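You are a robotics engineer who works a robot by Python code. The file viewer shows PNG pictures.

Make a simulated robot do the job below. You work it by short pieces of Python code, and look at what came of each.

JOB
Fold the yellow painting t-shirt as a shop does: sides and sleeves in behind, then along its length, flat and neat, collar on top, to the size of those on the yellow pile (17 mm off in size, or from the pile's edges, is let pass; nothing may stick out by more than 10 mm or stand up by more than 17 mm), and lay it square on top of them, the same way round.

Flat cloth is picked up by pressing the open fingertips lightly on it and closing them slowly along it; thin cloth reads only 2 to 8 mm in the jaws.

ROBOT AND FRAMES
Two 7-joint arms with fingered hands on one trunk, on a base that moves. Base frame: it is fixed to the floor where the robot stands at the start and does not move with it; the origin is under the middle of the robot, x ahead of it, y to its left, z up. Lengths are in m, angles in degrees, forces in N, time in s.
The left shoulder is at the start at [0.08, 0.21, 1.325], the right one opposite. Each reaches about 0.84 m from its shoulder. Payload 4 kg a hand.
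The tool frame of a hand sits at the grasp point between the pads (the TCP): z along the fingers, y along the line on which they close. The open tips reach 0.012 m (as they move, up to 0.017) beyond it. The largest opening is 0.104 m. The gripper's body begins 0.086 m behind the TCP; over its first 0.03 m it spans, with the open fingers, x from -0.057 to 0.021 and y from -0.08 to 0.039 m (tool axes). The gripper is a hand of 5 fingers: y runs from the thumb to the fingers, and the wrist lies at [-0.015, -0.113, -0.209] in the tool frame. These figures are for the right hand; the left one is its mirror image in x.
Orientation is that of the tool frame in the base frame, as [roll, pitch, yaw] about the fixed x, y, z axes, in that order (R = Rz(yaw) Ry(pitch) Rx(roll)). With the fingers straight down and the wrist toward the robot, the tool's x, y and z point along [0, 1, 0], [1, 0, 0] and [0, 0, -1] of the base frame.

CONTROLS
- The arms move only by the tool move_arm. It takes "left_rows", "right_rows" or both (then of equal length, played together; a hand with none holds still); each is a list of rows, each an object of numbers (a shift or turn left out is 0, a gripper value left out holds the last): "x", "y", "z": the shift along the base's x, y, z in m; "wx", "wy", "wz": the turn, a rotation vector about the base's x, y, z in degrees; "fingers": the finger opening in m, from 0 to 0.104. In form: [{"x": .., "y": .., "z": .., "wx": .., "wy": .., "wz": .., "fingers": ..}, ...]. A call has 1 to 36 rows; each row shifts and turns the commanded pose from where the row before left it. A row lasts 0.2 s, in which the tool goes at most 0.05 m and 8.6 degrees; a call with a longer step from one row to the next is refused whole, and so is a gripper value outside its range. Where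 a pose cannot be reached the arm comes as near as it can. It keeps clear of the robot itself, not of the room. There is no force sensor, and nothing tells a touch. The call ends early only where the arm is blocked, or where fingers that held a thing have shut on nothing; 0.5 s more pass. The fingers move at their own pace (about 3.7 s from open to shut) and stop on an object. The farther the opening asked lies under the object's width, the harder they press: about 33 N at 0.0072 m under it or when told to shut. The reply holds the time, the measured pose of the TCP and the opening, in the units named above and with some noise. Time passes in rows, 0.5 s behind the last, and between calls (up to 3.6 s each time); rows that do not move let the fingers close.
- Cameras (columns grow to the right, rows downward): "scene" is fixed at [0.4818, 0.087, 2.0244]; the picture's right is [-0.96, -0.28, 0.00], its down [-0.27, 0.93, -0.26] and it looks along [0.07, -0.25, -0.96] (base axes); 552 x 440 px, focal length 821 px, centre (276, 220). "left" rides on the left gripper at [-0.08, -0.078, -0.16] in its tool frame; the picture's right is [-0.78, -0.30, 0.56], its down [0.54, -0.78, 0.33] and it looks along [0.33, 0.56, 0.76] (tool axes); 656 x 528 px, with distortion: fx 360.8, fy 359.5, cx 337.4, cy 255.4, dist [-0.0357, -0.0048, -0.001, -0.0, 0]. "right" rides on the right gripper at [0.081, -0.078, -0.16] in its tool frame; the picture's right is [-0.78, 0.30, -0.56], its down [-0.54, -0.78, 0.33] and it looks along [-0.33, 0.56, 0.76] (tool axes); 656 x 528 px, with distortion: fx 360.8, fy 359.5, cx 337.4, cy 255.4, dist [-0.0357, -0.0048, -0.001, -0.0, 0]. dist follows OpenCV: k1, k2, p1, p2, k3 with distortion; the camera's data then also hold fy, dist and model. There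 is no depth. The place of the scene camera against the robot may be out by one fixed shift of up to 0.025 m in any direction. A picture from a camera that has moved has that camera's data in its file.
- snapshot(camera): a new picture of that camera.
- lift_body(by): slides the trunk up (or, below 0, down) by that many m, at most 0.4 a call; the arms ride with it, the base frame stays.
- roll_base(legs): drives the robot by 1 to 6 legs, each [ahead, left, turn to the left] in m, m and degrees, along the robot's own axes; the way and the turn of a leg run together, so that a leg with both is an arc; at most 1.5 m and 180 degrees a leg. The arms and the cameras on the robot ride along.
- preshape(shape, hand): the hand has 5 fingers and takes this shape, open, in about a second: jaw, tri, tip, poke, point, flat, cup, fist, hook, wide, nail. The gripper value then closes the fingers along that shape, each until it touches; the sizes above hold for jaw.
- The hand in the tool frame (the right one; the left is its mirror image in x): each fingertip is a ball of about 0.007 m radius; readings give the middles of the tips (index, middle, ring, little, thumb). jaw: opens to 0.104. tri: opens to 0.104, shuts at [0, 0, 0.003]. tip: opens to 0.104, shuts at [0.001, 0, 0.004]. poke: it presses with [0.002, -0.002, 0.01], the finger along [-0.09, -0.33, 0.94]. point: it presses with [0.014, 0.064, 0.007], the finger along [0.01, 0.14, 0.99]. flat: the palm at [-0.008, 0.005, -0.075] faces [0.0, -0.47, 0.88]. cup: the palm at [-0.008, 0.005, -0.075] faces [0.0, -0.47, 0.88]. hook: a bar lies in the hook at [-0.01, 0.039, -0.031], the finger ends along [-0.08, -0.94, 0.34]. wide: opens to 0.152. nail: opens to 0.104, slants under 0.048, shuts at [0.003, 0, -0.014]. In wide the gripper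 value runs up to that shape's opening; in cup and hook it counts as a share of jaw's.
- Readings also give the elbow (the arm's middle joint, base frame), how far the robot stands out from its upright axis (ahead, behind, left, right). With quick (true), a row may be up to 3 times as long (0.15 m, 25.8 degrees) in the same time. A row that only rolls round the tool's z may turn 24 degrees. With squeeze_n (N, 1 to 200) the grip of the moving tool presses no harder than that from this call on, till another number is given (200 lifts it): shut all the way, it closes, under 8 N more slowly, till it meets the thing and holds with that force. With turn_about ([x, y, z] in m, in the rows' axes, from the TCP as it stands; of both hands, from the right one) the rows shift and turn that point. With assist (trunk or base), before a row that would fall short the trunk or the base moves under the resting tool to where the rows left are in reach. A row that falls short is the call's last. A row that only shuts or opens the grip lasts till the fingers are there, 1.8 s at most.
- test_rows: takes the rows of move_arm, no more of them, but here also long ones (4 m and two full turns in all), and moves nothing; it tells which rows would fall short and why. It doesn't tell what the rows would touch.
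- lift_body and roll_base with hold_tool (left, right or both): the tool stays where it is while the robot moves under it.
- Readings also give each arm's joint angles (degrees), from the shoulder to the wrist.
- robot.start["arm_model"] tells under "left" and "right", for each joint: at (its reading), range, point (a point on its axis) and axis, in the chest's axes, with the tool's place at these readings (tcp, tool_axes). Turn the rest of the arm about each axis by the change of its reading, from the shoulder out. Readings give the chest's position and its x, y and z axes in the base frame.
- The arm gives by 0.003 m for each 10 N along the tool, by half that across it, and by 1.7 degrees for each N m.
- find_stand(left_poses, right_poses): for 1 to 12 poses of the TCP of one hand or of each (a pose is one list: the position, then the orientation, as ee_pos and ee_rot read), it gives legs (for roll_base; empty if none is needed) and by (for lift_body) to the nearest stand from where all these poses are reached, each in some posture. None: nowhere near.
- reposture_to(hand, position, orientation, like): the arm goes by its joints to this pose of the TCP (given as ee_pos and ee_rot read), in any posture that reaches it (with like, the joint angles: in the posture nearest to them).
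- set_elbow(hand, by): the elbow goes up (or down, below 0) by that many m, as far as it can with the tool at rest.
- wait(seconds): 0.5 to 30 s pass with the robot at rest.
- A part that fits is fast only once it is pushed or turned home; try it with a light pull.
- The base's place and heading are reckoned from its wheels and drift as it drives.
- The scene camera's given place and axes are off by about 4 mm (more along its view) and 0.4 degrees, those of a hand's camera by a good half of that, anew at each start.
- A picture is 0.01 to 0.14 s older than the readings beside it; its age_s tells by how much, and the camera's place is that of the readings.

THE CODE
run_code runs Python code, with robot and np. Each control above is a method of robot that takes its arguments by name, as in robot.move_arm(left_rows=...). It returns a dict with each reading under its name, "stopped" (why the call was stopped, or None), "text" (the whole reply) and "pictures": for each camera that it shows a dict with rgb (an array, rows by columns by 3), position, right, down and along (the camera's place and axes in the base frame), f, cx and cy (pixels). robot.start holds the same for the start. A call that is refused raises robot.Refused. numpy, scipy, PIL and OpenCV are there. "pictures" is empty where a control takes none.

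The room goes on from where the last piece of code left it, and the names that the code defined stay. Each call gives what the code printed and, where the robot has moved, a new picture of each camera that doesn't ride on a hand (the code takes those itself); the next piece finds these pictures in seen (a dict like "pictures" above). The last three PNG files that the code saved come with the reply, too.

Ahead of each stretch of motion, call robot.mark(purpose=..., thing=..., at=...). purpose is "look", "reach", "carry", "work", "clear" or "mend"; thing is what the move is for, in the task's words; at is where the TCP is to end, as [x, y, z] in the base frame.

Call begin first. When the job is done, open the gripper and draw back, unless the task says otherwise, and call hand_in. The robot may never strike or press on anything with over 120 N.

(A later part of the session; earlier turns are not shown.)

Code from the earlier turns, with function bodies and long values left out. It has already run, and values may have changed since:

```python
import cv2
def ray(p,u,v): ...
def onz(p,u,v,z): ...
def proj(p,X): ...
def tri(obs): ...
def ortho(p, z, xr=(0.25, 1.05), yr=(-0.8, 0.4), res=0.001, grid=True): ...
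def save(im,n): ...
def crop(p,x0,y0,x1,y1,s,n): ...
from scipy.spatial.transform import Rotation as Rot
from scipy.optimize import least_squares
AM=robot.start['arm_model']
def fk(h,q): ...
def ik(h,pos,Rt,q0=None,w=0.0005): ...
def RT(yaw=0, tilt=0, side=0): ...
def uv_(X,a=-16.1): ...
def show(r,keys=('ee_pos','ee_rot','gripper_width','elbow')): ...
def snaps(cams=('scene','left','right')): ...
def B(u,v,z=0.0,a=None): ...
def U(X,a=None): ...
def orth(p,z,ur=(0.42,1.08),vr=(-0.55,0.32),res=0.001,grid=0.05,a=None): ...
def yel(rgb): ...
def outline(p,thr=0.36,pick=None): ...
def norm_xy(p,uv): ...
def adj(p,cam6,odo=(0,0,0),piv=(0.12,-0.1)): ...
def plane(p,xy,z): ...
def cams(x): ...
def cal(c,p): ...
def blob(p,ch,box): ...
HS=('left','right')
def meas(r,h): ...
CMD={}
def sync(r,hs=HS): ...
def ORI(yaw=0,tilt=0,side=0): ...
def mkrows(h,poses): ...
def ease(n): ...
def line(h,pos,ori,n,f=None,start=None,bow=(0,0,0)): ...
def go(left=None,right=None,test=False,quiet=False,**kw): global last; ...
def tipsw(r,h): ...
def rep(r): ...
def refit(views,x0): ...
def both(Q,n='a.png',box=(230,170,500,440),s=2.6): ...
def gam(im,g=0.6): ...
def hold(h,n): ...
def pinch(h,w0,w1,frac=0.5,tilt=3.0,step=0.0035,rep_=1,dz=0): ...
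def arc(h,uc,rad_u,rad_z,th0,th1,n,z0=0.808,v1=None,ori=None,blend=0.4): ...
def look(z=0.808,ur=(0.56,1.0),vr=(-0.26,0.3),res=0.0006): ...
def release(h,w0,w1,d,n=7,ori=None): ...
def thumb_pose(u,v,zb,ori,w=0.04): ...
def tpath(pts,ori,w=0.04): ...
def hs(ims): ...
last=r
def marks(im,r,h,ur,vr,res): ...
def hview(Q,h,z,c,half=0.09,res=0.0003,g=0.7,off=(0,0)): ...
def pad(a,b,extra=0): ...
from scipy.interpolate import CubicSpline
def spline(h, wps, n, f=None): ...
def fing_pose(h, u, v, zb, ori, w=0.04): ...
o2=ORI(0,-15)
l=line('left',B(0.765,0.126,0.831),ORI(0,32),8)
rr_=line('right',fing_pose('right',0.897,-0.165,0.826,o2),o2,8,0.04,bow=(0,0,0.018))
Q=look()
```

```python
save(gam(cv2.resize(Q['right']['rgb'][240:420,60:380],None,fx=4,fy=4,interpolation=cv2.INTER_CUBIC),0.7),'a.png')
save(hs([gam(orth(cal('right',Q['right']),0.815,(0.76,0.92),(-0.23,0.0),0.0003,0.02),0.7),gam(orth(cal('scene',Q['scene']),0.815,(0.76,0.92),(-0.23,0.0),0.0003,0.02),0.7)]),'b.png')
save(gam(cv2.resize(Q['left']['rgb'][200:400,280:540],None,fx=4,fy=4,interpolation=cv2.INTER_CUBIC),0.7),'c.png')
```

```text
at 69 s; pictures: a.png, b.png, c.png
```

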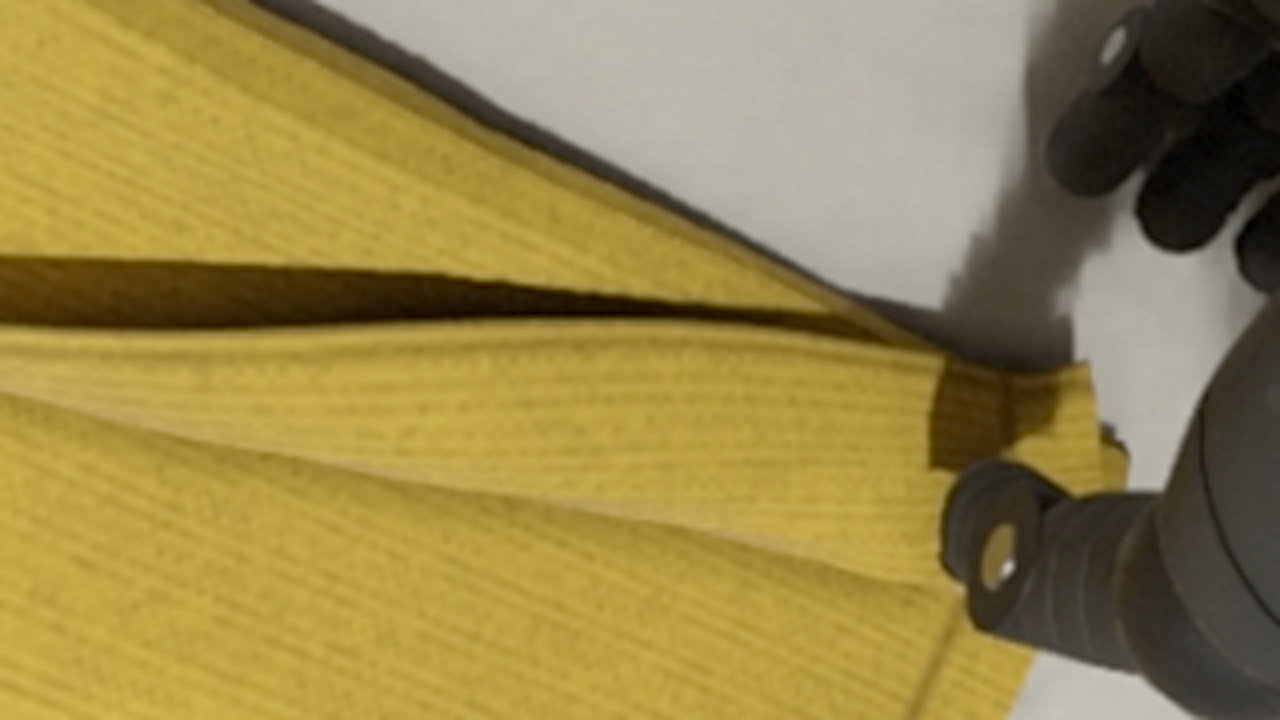

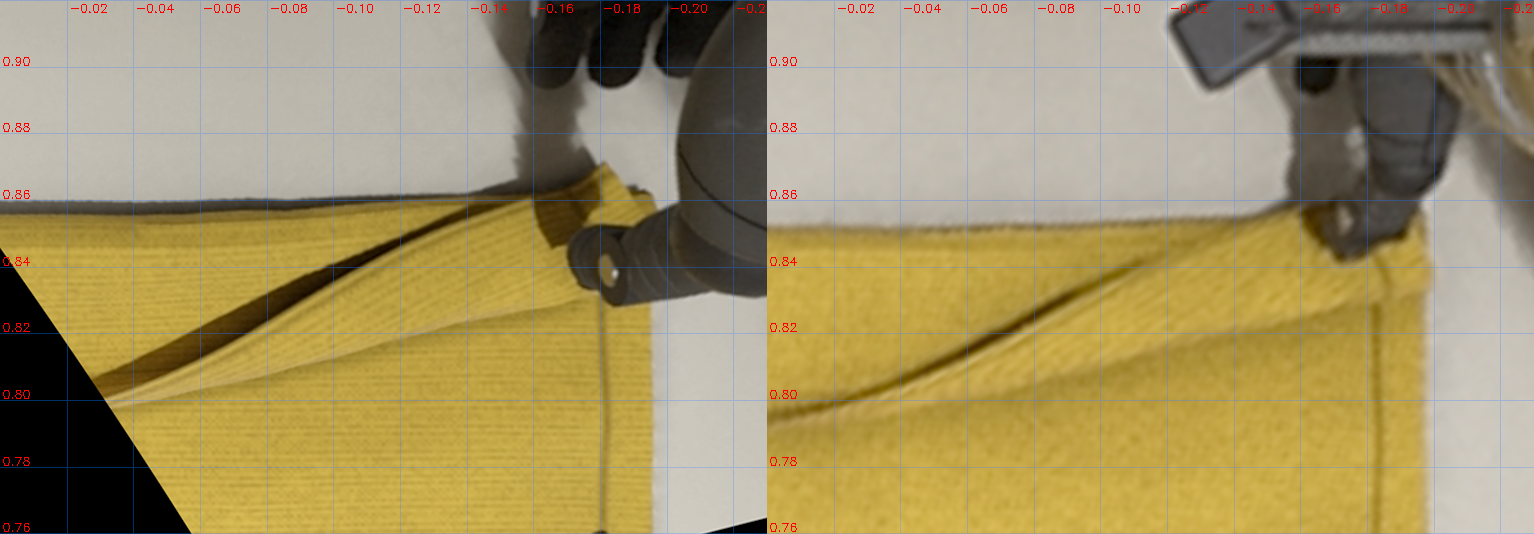

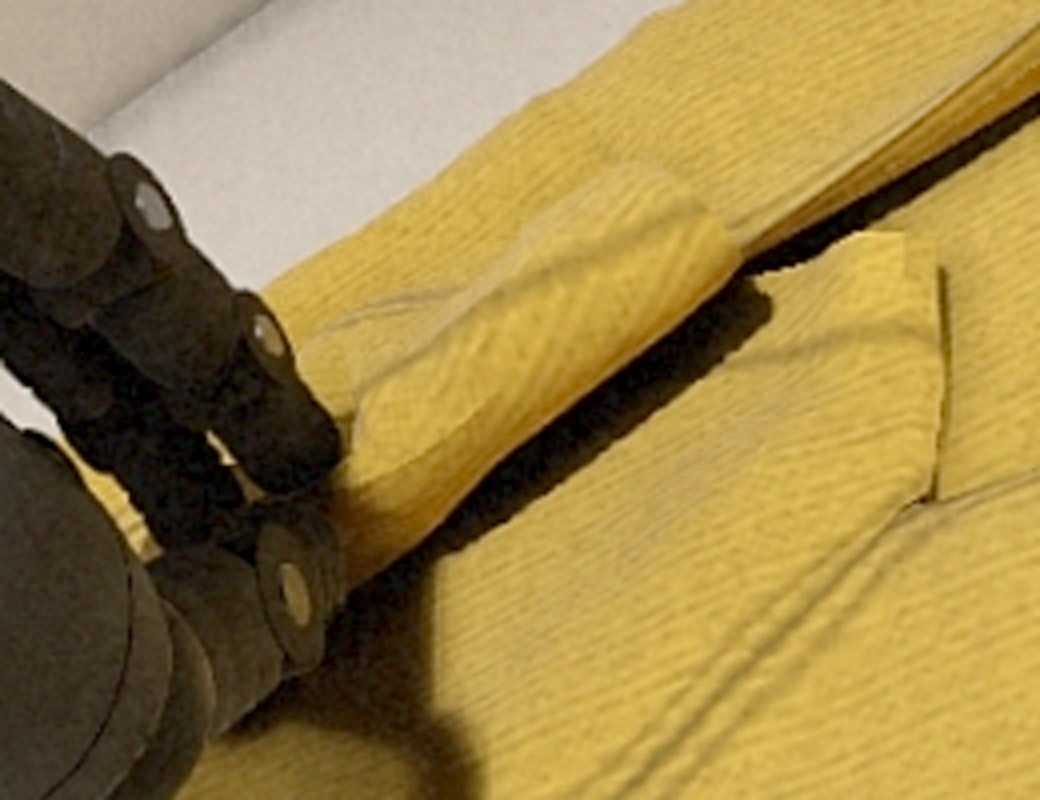

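```python
robot.mark(purpose='work',thing='doubled far edge of the t-shirt',at=B(0.77,-0.22,0.83).tolist())
o3=ORI(40,-14); w=0.066
a=line('right',fing_pose('right',0.866,-0.068,0.820,o3,w),o3,8,w,bow=(0,0,0.012))
pts=np.array([(0.866,-0.068,0.820),(0.852,-0.078,0.8145),(0.828,-0.102,0.8135),(0.812,-0.140,0.8125),(0.803,-0.178,0.8115),(0.795,-0.205,0.8115)])
cs=CubicSpline(np.r_[0,np.cumsum(np.linalg.norm(np.diff(pts,axis=0),axis=1))],pts,bc_type='natural'); Ltot=cs.x[-1]
b=[(fing_pose('right',*cs(s),o3,w),o3,None) for s in np.linspace(0,Ltot,15)[1:]]
b+=[(b[-1][0]+B(-0.003,-0.004,0.008),o3,None),(b[-1][0]+B(-0.004,-0.005,0.026),o3,None)]
go(None,a+b,test=True)
for q in (b[-3],): print(U(q[0]+q[1].apply([0,-0.04,0.003])), U(q[0]+q[1].apply([0,-0.068,-0.04])))
```

```text
every row is in reach
right fingertips at the last pose, as now bent (base frame): [[0.706, -0.384, 0.848], [0.714, -0.4, 0.848], [0.724, -0.414, 0.852], [0.734, -0.426, 0.863], [0.662, -0.414, 0.863]]
[ 0.73411518 -0.25282491  0.83882405] [ 0.72127196 -0.26360166  0.88732058]
at 69 s; pictures: scene
```

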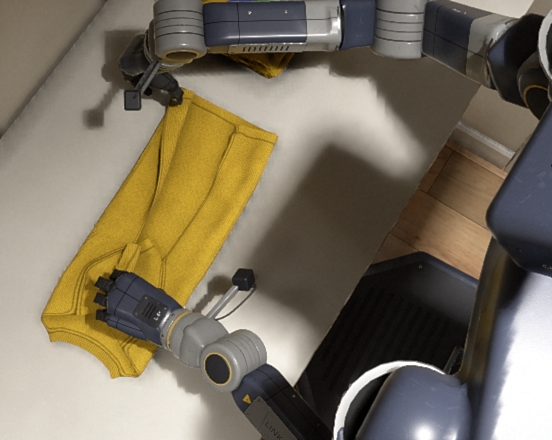

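```python
w=0.06
pts=np.array([(0.866,-0.068,0.820),(0.852,-0.078,0.8145),(0.829,-0.102,0.8135),(0.814,-0.138,0.8125),(0.804,-0.168,0.8115),(0.792,-0.186,0.8115)])
cs=CubicSpline(np.r_[0,np.cumsum(np.linalg.norm(np.diff(pts,axis=0),axis=1))],pts,bc_type='natural'); Ltot=cs.x[-1]
o3=ORI(38,-14)
a=line('right',fing_pose('right',*pts[0],o3,w),o3,8,w,bow=(0,0,0.012))
b=[]
for s in np.linspace(0,Ltot,15)[1:]:
    oo=ORI(38-16*s/Ltot,-14); b.append((fing_pose('right',*cs(s),oo,w),oo,None))
b+=[(b[-1][0]+B(-0.004,-0.001,0.008),oo,None),(b[-1][0]+B(-0.005,0.0,0.03),oo,None)]
q=b[-3]; print([U(q[0]+q[1].apply(x)).round(3) for x in ([0,-0.037,0.003],[0,-0.068,-0.04],[-0.058,0.04,-0.03])])
robot.mark(purpose='work',thing='doubled far edge of the t-shirt',at=b[-1][0].tolist())
r=go(None,a+b)
Q=look()
```

```text
[array([ 0.725, -0.21 ,  0.837]), array([ 0.706, -0.218,  0.887]), array([ 0.823, -0.233,  0.851])]
stopped None t 74.2 out [0.55, 0.27, 0.38, 0.41] chest z 1.2244
  left uvz [0.766  0.1254 0.8313] err mm [ 1.  -0.6  0.3] rot err [-0.2  0.3 -0. ] w 0.0057 elb [0.28 0.24 0.96]
     tips [[-0.0059, 0.0088, 0.0032], [0.0116, 0.008, 0.0038], [0.027, 0.0041, 0.0001], [0.043, 0.0051, -0.0121], [-0.0002, -0.0058, 0.0014]] low [0.8262 0.8252 0.8262 0.837  0.8201]
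  right uvz [ 0.7532 -0.1967  0.8618] err mm [-0.5  0.1  0.5] rot err [0.1 0.  0.2] w 0.0593 elb [ 0.48 -0.4   0.98]
     tips [[0.006, 0.0373, 0.0043], [-0.0111, 0.0368, 0.0039], [-0.0281, 0.0383, 0.0001], [-0.0431, 0.0403, -0.0113], [0.0, -0.0384, 0.0029]] low [0.8416 0.8421 0.8454 0.8559 0.8613]
at 74 s; pictures: scene, a.png, c.png
```

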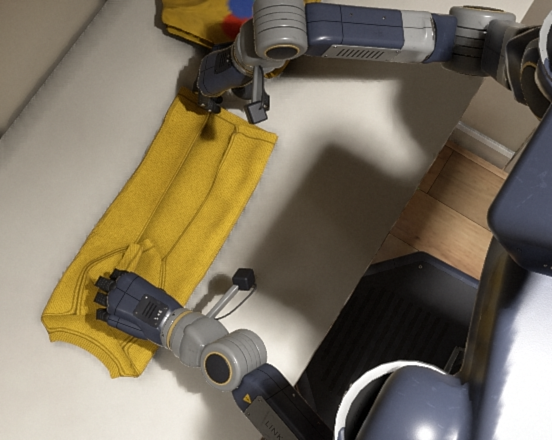

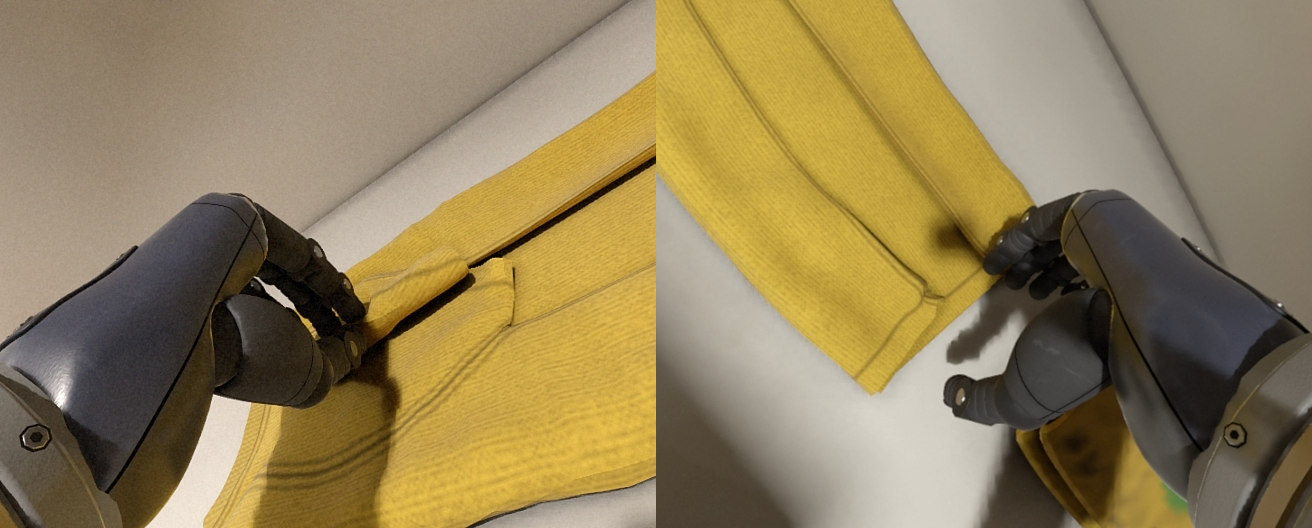

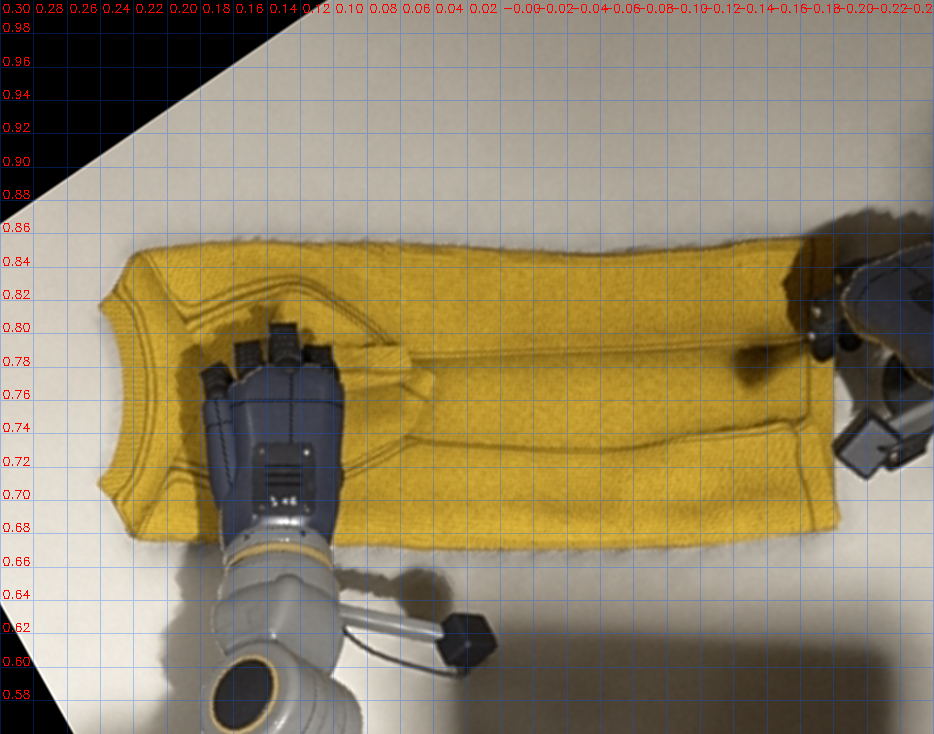

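```python
robot.mark(purpose='clear',thing='far sleeve of the t-shirt',at=B(0.785,0.115,0.85).tolist())
a=release('left',0.005,0.045,B(0.0,0,0.020),n=8)
o4=ORI(0,-14)
b=line('left',fing_pose('left',0.820,0.110,0.828,o4,0.06),o4,8,0.06,start=a[-1],bow=(0,0,0.012))
go(a+b,None,test=True)
r=go(a+b,None)
Q=look()
save(gam(orth(cal('left',Q['left']),0.818,(0.68,0.88),(0.0,0.24),0.0003,0.02),0.7),'b.png')
```

```text
every row is in reach
left fingertips at the last pose, as now bent (base frame): [[0.795, -0.083, 0.842], [0.798, -0.067, 0.843], [0.799, -0.051, 0.847], [0.806, -0.036, 0.859], [0.783, -0.075, 0.849]]
stopped None t 78.2 out [0.58, 0.27, 0.3, 0.41] chest z 1.2251
  left uvz [0.7852 0.1071 0.8475] err mm [ 0.2 -0.4 -0.3] rot err [-0.1  0.3 -0.1] w 0.0593 elb [0.46 0.02 0.97]
     tips [[-0.0059, 0.0369, 0.0044], [0.0106, 0.0369, 0.0039], [0.0273, 0.0377, 0.0002], [0.0418, 0.0394, -0.0122], [0.0, -0.0371, 0.0026]] low [0.8271 0.8276 0.8309 0.8424 0.8471]
  right uvz [ 0.7533 -0.1974  0.8621] err mm [-0.4 -0.6  0.8] rot err [0.2 0.  0.3] w 0.0593 elb [ 0.48 -0.4   0.98]
     tips [[0.006, 0.0373, 0.0043], [-0.0111, 0.0368, 0.0039], [-0.0281, 0.0383, 0.0001], [-0.0431, 0.0403, -0.0113], [0.0, -0.0384, 0.0029]] low [0.8419 0.8424 0.8456 0.8562 0.8616]
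at 78 s; pictures: scene, a.png, c.png, b.png
```

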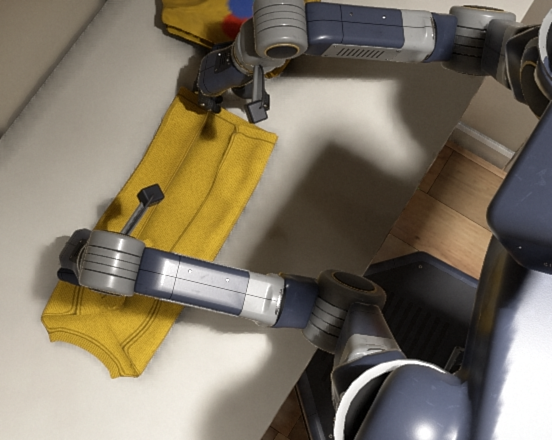

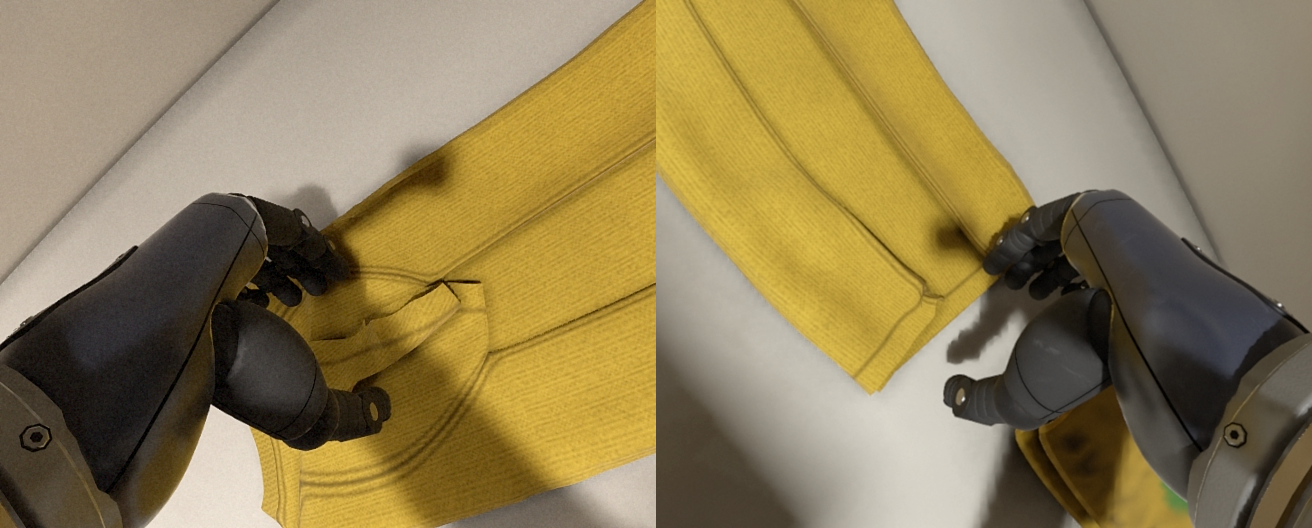

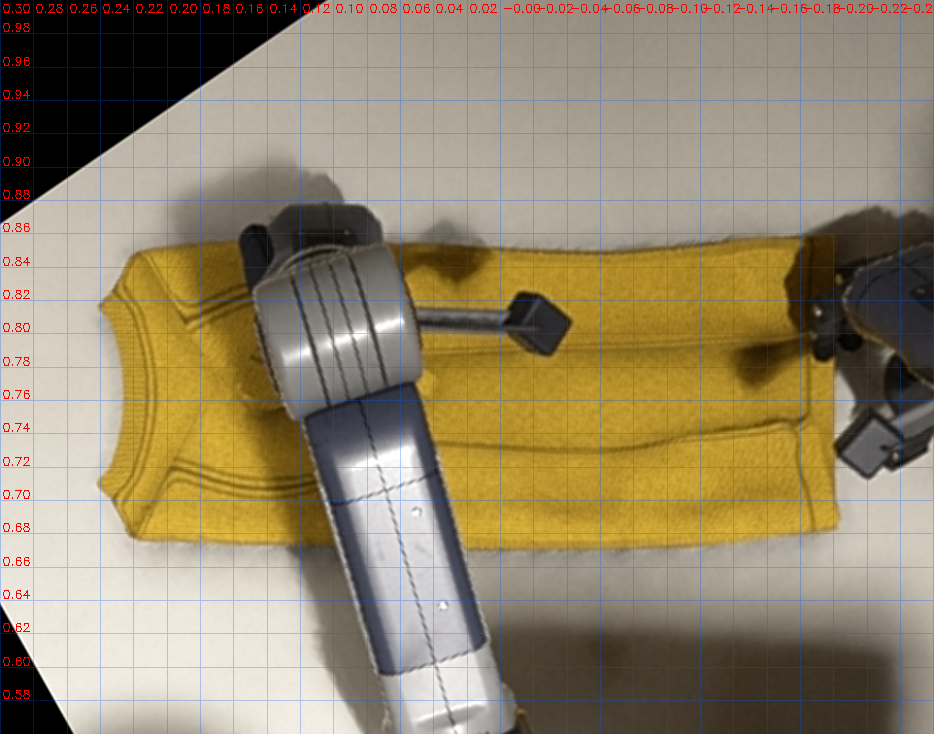

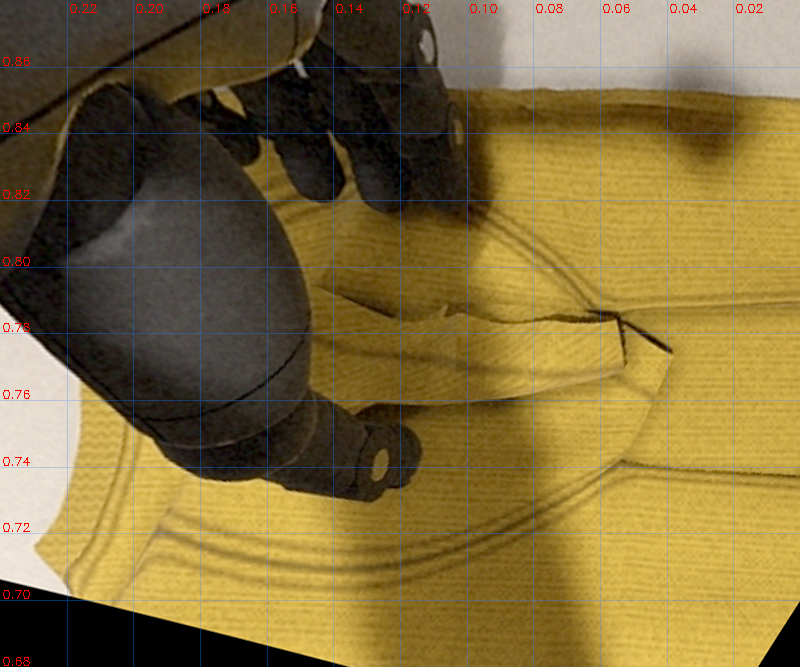

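```python
robot.mark(purpose='work',thing='doubled far sleeve of the t-shirt',at=B(0.66,0.12,0.86).tolist())
pts=[(0.814,0.111,0.822),(0.805,0.112,0.8180)]+[(u,0.113+(0.795-u)*0.08,0.8170-(0.795-u)*0.035) for u in np.linspace(0.795,0.70,10)]+[(0.692,0.121,0.822),(0.69,0.121,0.842)]
l=[(fing_pose('left',*p,o4,0.06),o4,None) for p in pts]
go(l,None,test=True)
r=go(l,None)
Q=look()
save(gam(orth(cal('left',Q['left']),0.815,(0.64,0.88),(0.0,0.26),0.0003,0.02),0.7),'b.png')
```

```text
every row is in reach
left fingertips at the last pose, as now bent (base frame): [[0.697, -0.049, 0.849], [0.701, -0.032, 0.849], [0.707, -0.017, 0.853], [0.714, -0.004, 0.864], [0.628, -0.026, 0.868]]
stopped None t 81.6 out [0.55, 0.27, 0.29, 0.41] chest z 1.2248
  left uvz [0.655  0.1189 0.8621] err mm [-0.   0.4  0.3] rot err [-0.2  0.  -0. ] w 0.0593 elb [0.34 0.13 0.92]
     tips [[-0.0059, 0.0369, 0.0044], [0.0106, 0.0369, 0.0039], [0.0273, 0.0377, 0.0002], [0.0418, 0.0394, -0.0122], [0.0, -0.0371, 0.0026]] low [0.8419 0.8424 0.8457 0.8573 0.8616]
  right uvz [ 0.7533 -0.1971  0.8621] err mm [-0.3 -0.3  0.8] rot err [0.2 0.1 0.2] w 0.0593 elb [ 0.48 -0.4   0.98]
     tips [[0.006, 0.0373, 0.0043], [-0.0111, 0.0368, 0.0039], [-0.0281, 0.0383, 0.0001], [-0.0431, 0.0403, -0.0113], [0.0, -0.0384, 0.0029]] low [0.8419 0.8423 0.8456 0.8561 0.8616]
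at 82 s; pictures: scene, a.png, c.png, b.png
```

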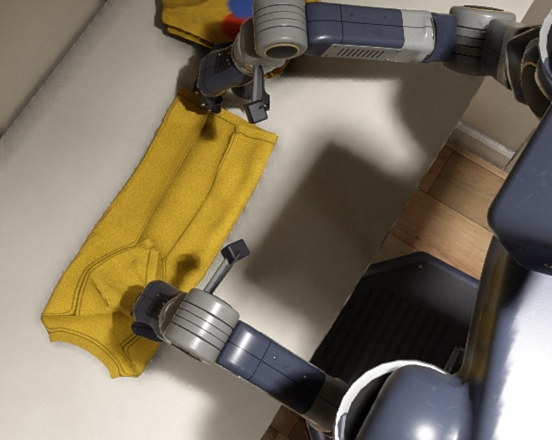

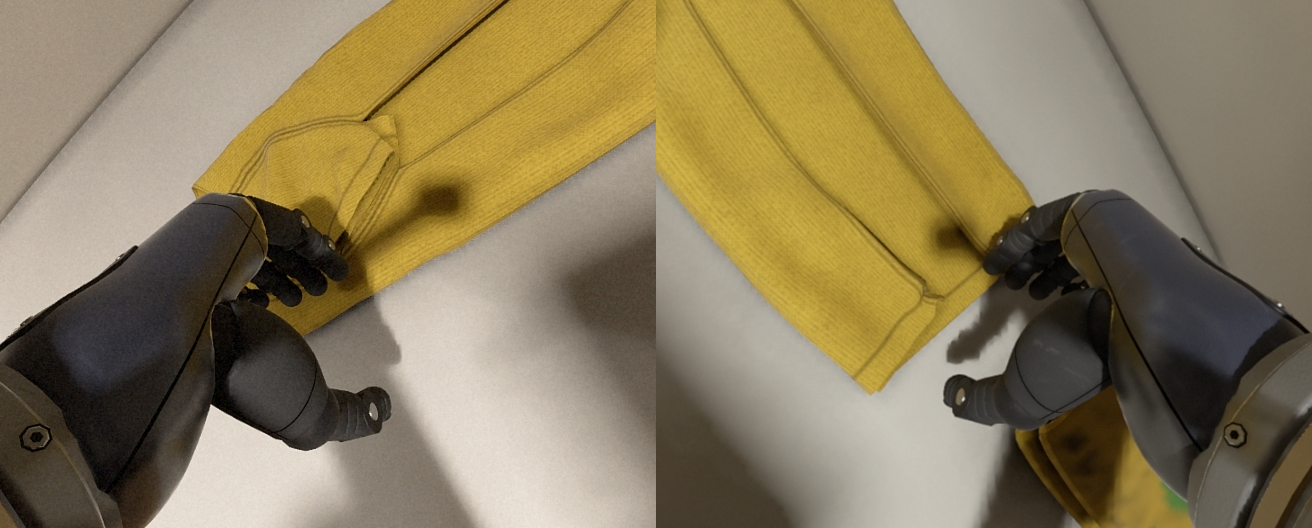

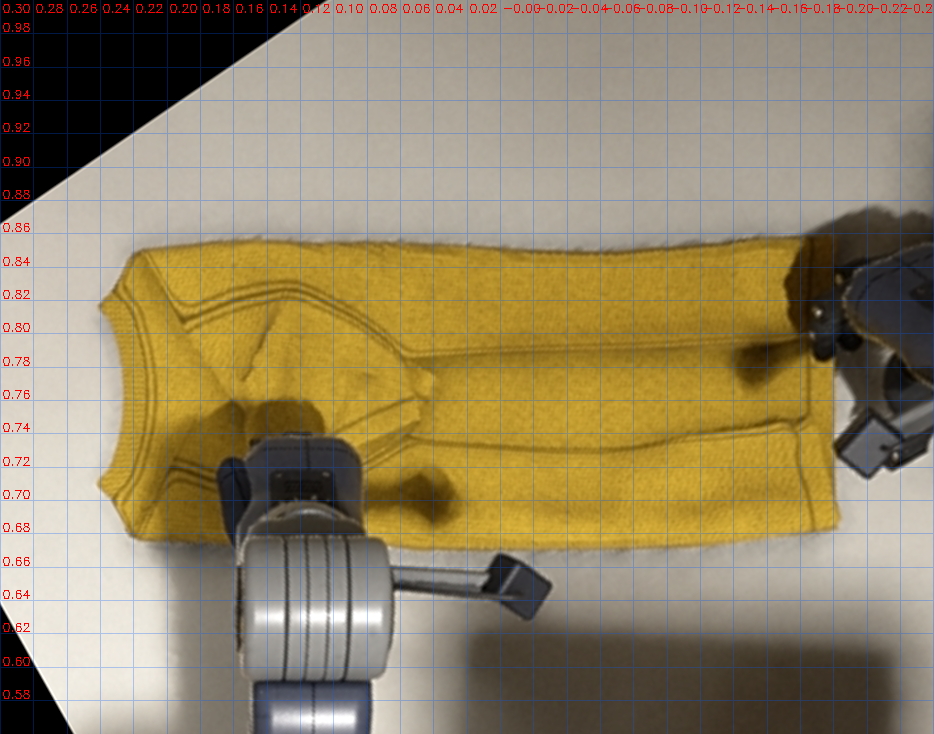

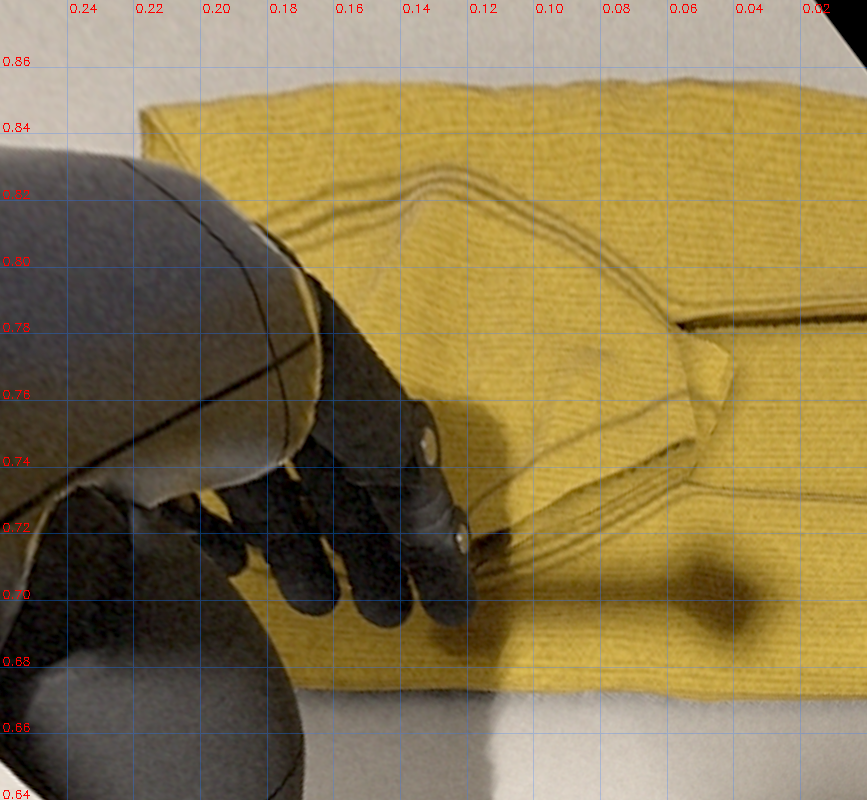

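```python
def segd(a0,a1,b0,b1):
    t=np.linspace(0,1,9)[:,None]; A=a0+(a1-a0)*t; Bb=b0+(b1-b0)*t
    return np.linalg.norm(A[:,None]-Bb[None],axis=2).min()
def ORIu(yaw=0,tilt=0,side=0): return RT(yaw,tilt,side)   # in the u,v frame
def arm_at(h,stand,pos,Rm,q0=None):
    u0,v0,hd,H=stand; Rz=Rot.from_euler('z',hd,degrees=True).as_matrix(); o=np.array([u0,v0,H])
    pc=Rz.T@(np.array(pos)-o); Rc=Rz.T@Rm
    m=AM[h]; lo,hi=np.array(m['range']).T; sg=1 if h=='left' else -1
    if q0 is None: q0=np.array([-45,35,55,90,-15,-70,-10.])*[sg,1,sg,1,sg,1,sg]
    def f(q):
        p,R_,pts=fk(h,q); mar=np.minimum(q-lo,hi-q)
        return np.r_[(p-pc)*200,Rot.from_matrix(R_@Rc.T).as_rotvec()*40,np.maximum(0,25-mar)*0.004,(q-q0)*0.0004,max(0,0.10-sg*pts[3][1])*1.0]
    r=least_squares(f,np.clip(q0,lo+2.1,hi-2.1),bounds=(lo+2,hi-2),max_nfev=40)
    p,R_,pts=fk(h,r.x); W=pts@Rz.T+o
    cam=np.array(pos)+Rm@np.array([-0.086*sg,-0.086,-0.171])
    return dict(q=r.x,e=np.linalg.norm(p-pc),a=np.degrees(np.linalg.norm(Rot.from_matrix(R_@Rc.T).as_rotvec())),mar=np.minimum(r.x-lo,hi-r.x).min(),
                caps=[(W[1],W[3],0.055),(W[3],W[5],0.045),(W[5],np.array(pos)+Rm@np.array([0.015*sg,0,-0.04]),0.042),(cam,cam,0.022)],elb=W[3])
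def both_at(stand,pl,Rl,pr,Rr_,ql=None,qr=None):
    a=arm_at('left',stand,pl,Rl,ql); b=arm_at('right',stand,pr,Rr_,qr)
    d=min(segd(x[0],x[1],y[0],y[1])-x[2]-y[2] for x in a['caps'] for y in b['caps'])
    return a,b,d
def say(t,a,b,d): print(t,'L e%.3f a%.1f m%.0f'%(a['e'],a['a'],a['mar']),a['elb'].round(2),'| R e%.3f a%.1f m%.0f'%(b['e'],b['a'],b['mar']),b['elb'].round(2),'| gap %.3f'%d)
print('now',U(np.array(last['chest position'])).round(3))
print('sign of side: hand top for side=+10, yaw 0',ORIu(0,0,10)@[0,0,-1])
for st in [(0.284,-0.07,0,1.225),(0.284,-0.01,0,1.225)]:
    print('opposed',st)
    say(' start',*both_at(st,(0.838,-0.172,0.815),ORIu(-90,2),(0.708,-0.172,0.815),ORIu(90,2)))
    say(' apex ',*both_at(st,(0.838,0.02,0.99),ORIu(-90,15),(0.708,0.02,0.99),ORIu(90,-10)))
    say(' end  ',*both_at(st,(0.835,0.195,0.835),ORIu(-90,30),(0.705,0.195,0.835),ORIu(90,-20)))
for st in [(0.284,0.12,-25,1.225),(0.284,0.2,-40,1.225),(0.284,0.3,-40,1.225),(0.284,0.3,-40,1.3)]:
    print('parallel',st)
    say(' start',*both_at(st,(0.838,-0.172,0.815),ORIu(-100,2,-10),(0.708,-0.172,0.815),ORIu(-80,2,10)))
    say(' end  ',*both_at(st,(0.835,0.195,0.835),ORIu(-100,25,-10),(0.705,0.195,0.835),ORIu(-80,25,10)))
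    say(' pick ',*both_at(st,(0.835,0.2,0.82),ORIu(-100,2,-10),(0.705,0.2,0.82),ORIu(-80,2,10)))
```

```text
now [ 0.284 -0.069  1.225]
sign of side: hand top for side=+10, yaw 0 [ 0.         -0.17364818  0.98480775]
opposed (0.284, -0.07, 0, 1.225)
 start L e0.000 a0.0 m30 [0.56 0.02 1.03] | R e0.000 a0.0 m30 [ 0.45 -0.39  0.96] | gap 0.046
 apex  L e0.000 a0.0 m11 [0.58 0.18 1.03] | R e0.000 a0.0 m25 [ 0.62 -0.31  1.08] | gap 0.046
 end   L e0.006 a2.0 m2 [0.6  0.25 1.07] | R e0.000 a0.0 m15 [ 0.58 -0.1   1.12] | gap 0.013
opposed (0.284, -0.01, 0, 1.225)
 start L e0.000 a0.0 m13 [0.58 0.07 1.07] | R e0.000 a0.0 m28 [ 0.43 -0.36  0.97] | gap 0.046
 apex  L e0.000 a0.0 m13 [0.59 0.2  1.03] | R e0.000 a0.0 m24 [ 0.61 -0.3   1.08] | gap 0.046
 end   L e0.000 a0.0 m13 [0.58 0.29 1.04] | R e0.000 a0.0 m41 [ 0.62 -0.12  1.1 ] | gap 0.044
parallel (0.284, 0.12, -25, 1.225)
 start L e0.007 a2.3 m2 [0.65 0.1  1.1 ] | R e0.000 a0.0 m21 [ 0.36 -0.15  0.94] | gap 0.010
 end   L e0.000 a0.0 m6 [0.62 0.34 0.99] | R e0.019 a6.6 m2 [0.44 0.1  1.09] | gap -0.075
 pick  L e0.000 a0.0 m7 [0.61 0.31 0.98] | R e0.000 a0.0 m13 [0.47 0.06 1.08] | gap -0.063
parallel (0.284, 0.2, -40, 1.225)
 start L e0.004 a1.4 m2 [0.67 0.11 1.11] | R e0.000 a0.0 m33 [ 0.34 -0.08  0.97] | gap 0.010
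 end   L e0.000 a0.0 m6 [0.62 0.36 0.96] | R e0.008 a2.6 m2 [0.41 0.16 1.08] | gap -0.081
 pick  L e0.000 a0.0 m6 [0.61 0.32 0.96] | R e0.000 a0.0 m17 [0.43 0.09 1.05] | gap -0.052
parallel (0.284, 0.3, -40, 1.225)
 start L e0.038 a10.5 m2 [0.64 0.18 1.12] | R e0.000 a0.0 m42 [ 0.34 -0.02  0.98] | gap 0.010
 end   L e0.000 a0.0 m10 [0.62 0.38 0.96] | R e0.000 a0.0 m10 [0.41 0.16 1.01] | gap -0.088
 pick  L e0.000 a0.0 m14 [0.62 0.38 0.96] | R e0.000 a0.0 m13 [0.43 0.09 1.02] | gap -0.017
parallel (0.284, 0.3, -40, 1.3)
 start L e0.057 a13.8 m2 [0.63 0.19 1.17] | R e0.000 a0.0 m44 [ 0.34 -0.04  1.07] | gap 0.010
 end   L e0.000 a0.0 m17 [0.63 0.36 1.04] | R e0.000 a0.0 m2 [0.42 0.21 1.12] | gap -0.038
 pick  L e0.000 a0.0 m20 [0.61 0.34 1.04] | R e0.000 a0.0 m26 [0.42 0.11 1.08] | gap -0.058
at 82 s; pictures: none, as the robot has not moved
```

```python
robot.mark(purpose='reach',thing='hem corners of the t-shirt',at=B(0.838,-0.172,0.815).tolist())
r=robot.roll_base(legs=[[0.0,0.05,0]]); last=r; show(r); sync(r)
l=line('left',B(0.838,-0.170,0.845),ORI(-90,2),14,0.034,bow=(0.02,0,0.02)); rr_=line('right',B(0.708,-0.168,0.845),ORI(90,2),14,0.034,bow=(0,0,0.006))
t=go(l,rr_,test=True)
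```

```text
stopped None t 83.1 base [0.2673, -0.0838, -13.1] out [0.55, 0.27, 0.3, 0.41] chest [0.2719, -0.0823, 1.2248]
  left [0.6766, 0.0154, 0.8617] [-165.9, 0.3, 76.7] 0.0593 [0.377, 0.098, 0.925]
  right [0.6994, -0.3144, 0.8621] [-166.0, 0.1, 98.9] 0.0593 [0.388, -0.454, 0.979]
every row is in reach
left fingertips at the last pose, as now bent (base frame): [[0.762, -0.393, 0.842], [0.778, -0.397, 0.842], [0.793, -0.402, 0.846], [0.808, -0.406, 0.858], [0.785, -0.322, 0.841]]
right fingertips at the last pose, as now bent (base frame): [[0.653, -0.289, 0.842], [0.669, -0.293, 0.842], [0.686, -0.296, 0.846], [0.701, -0.298, 0.858], [0.641, -0.364, 0.84]]
at 83 s; pictures: scene
```

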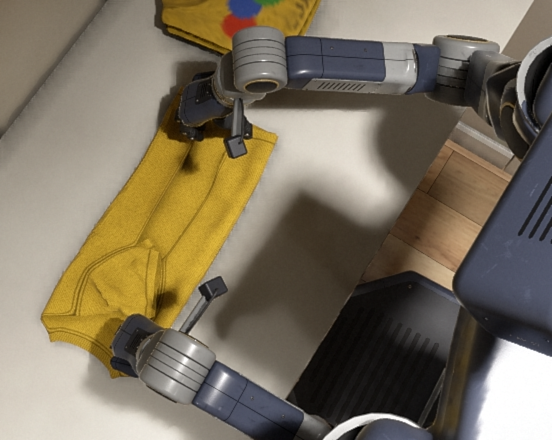

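```python
Qstrip=snaps()
r=go(l,rr_)
Q=snaps()
save(hs([hview(Q,h,0.808,U(CMD[h][0])) for h in HS]),'a.png')
save(gam(np.hstack([Q['left']['rgb'],Q['right']['rgb']]),0.8),'b.png')
save(orth(cal('scene',Qstrip['scene']),0.808,(0.6,0.92),(-0.26,0.3),0.0005,0.02),'c.png')
print(r['left_joint angles'],r['right_joint angles'])
```

```text
stopped None t 86.9 out [0.62, 0.27, 0.3, 0.44] chest z 1.2254
  left uvz [ 0.8371 -0.1706  0.8445] err mm [-0.9 -0.6 -0.5] rot err [-0.  -0.1 -0.2] w 0.0356 elb [0.56 0.03 1.07]
     tips [[-0.0062, 0.024, 0.0041], [0.0113, 0.0239, 0.0038], [0.0272, 0.0245, 0.0008], [0.0422, 0.0265, -0.0119], [-0.0002, -0.0248, 0.0038]] low [0.8342 0.8346 0.8376 0.8504 0.8328]
  right uvz [ 0.708  -0.1683  0.8442] err mm [ 0.  -0.3 -0.8] rot err [ 0.3 -0.2  0. ] w 0.0343 elb [ 0.44 -0.39  0.98]
     tips [[0.0059, 0.0243, 0.0042], [-0.01, 0.024, 0.0035], [-0.0279, 0.025, 0.0001], [-0.0432, 0.027, -0.0123], [-0.0009, -0.0247, 0.0033]] low [0.834  0.8347 0.8382 0.8506 0.8329]
[-35.5, 61.0, 38.4, 28.0, 5.5, -73.8, -79.8] [56.9, 37.4, -71.3, 88.2, 72.9, -86.9, -70.7]
at 87 s; pictures: scene, a.png, b.png, c.png
```

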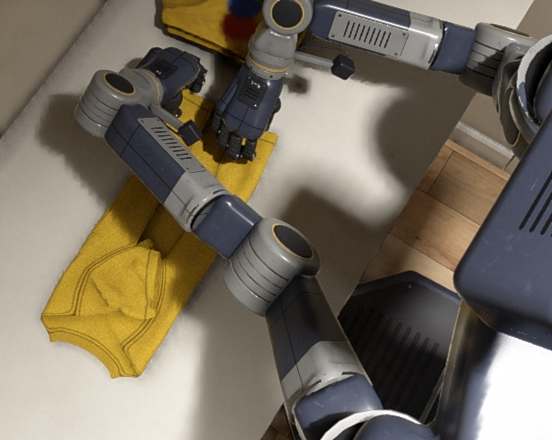

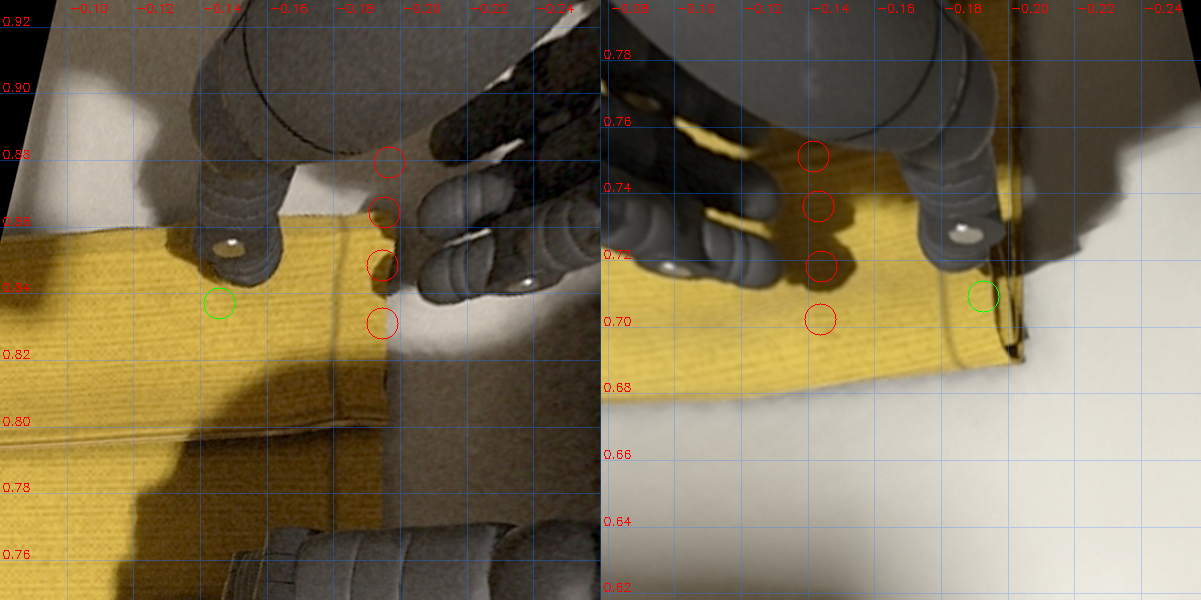

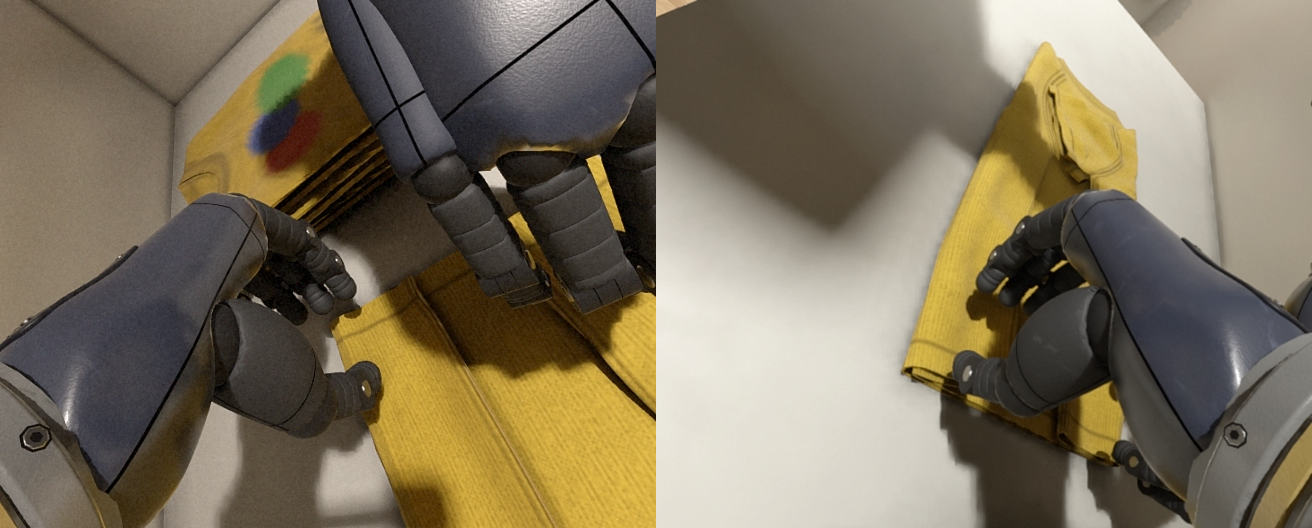

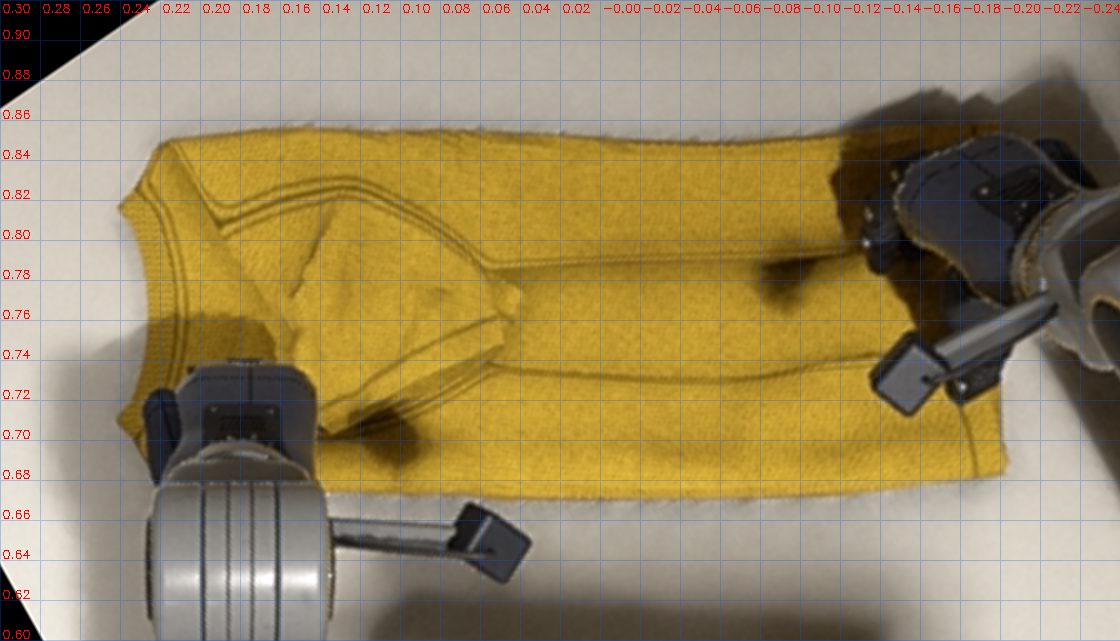

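```python
l=line('left',B(0.839,-0.167,0.8135),None,5); rr_=line('right',B(0.709,-0.168,0.8135),None,5)
r=go(l,rr_)
Q=snaps(('left','right')); both(Q)
```

```text
stopped None t 88.4 out [0.62, 0.27, 0.3, 0.43] chest z 1.2257
  left uvz [ 0.8387 -0.1685  0.8159] err mm [-0.3 -1.5  2.4] rot err [-0.2 -0.1 -0.2] w 0.0356 elb [0.57 0.04 1.07]
     tips [[-0.0062, 0.024, 0.0041], [0.0113, 0.0239, 0.0038], [0.0272, 0.0245, 0.0008], [0.0422, 0.0265, -0.0119], [-0.0002, -0.0248, 0.0038]] low [0.8057 0.8061 0.8091 0.822  0.8042]
  right uvz [ 0.7087 -0.1686  0.8159] err mm [-0.3 -0.6  2.4] rot err [ 0.1 -0.2  0. ] w 0.0351 elb [ 0.44 -0.38  0.98]
     tips [[0.0059, 0.0243, 0.0042], [-0.01, 0.024, 0.0035], [-0.0279, 0.025, 0.0001], [-0.0432, 0.027, -0.0123], [-0.0009, -0.0247, 0.0033]] low [0.8056 0.8063 0.8098 0.8223 0.8047]
at 88 s; pictures: scene, a.png
```

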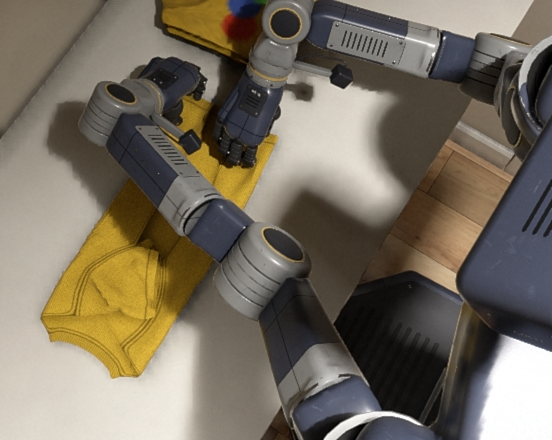

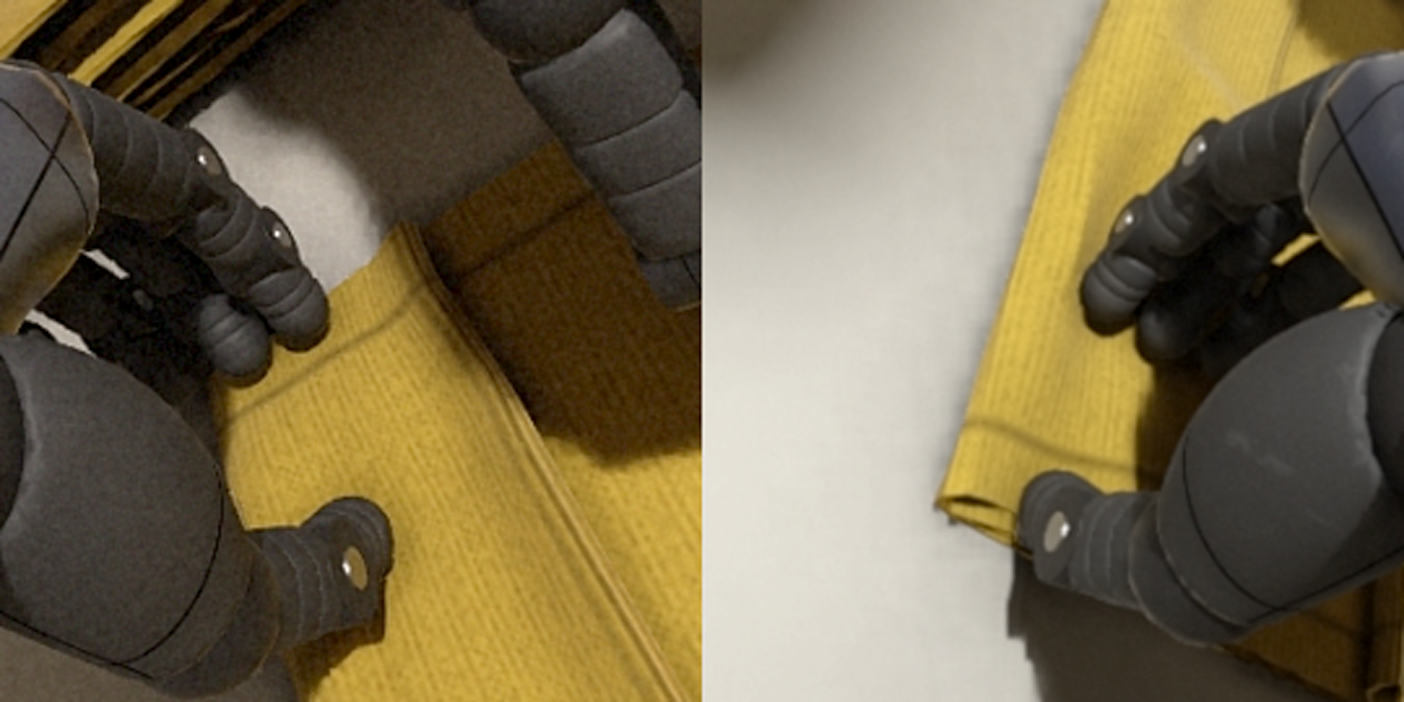

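```python
robot.mark(purpose='work',thing='hem of the t-shirt',at=B(0.835,0.19,0.835).tolist())
l0=[(CMD['left'][0]+[0,0,-0.0004],ORI(-90,0.5),None)]; r0=[(CMD['right'][0]+[0,0,-0.0004],ORI(90,1.5),None)]
keep=dict(CMD); CMD['left']=l0[0][:2]; CMD['right']=r0[0][:2]
l=l0+pinch('left',0.034,0.002,frac=-0.45,tilt=2.5,rep_=2,dz=-0.0005); rr_=r0+pinch('right',0.034,0.002,frac=0.45,tilt=2.5,rep_=2,dz=-0.0005)
CMD.update(keep)
l,rr_=pad(l,rr_,2)
r=go(l,rr_,squeeze_n=9)
Q=snaps(); both(Q)
```

```text
stopped None t 92.7 out [0.62, 0.27, 0.3, 0.43] chest z 1.2248
  left uvz [ 0.8389 -0.1538  0.8151] err mm [-0.1 -1.2  2.5] rot err [-0.4 -0.3  0.1] w 0.0096 elb [0.56 0.05 1.06]
     tips [[-0.0058, 0.0116, 0.0039], [0.0112, 0.0117, 0.0035], [0.0276, 0.0085, -0.0002], [0.0426, 0.0088, -0.012], [-0.0009, -0.0059, 0.0004]] low [0.8048 0.8054 0.809  0.8209 0.8074]
  right uvz [ 0.7086 -0.1543  0.8145] err mm [-0.4 -0.7  1.9] rot err [ 0.   0.2 -0.2] w 0.0073 elb [ 0.44 -0.38  0.98]
     tips [[0.0059, 0.0103, 0.0031], [-0.0105, 0.0103, 0.0036], [-0.0271, 0.006, 0.001], [-0.043, 0.0077, -0.0131], [-0.0001, -0.0059, 0.0008]] low [0.8051 0.8046 0.8068 0.821  0.8063]
at 93 s; pictures: scene, a.png
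```

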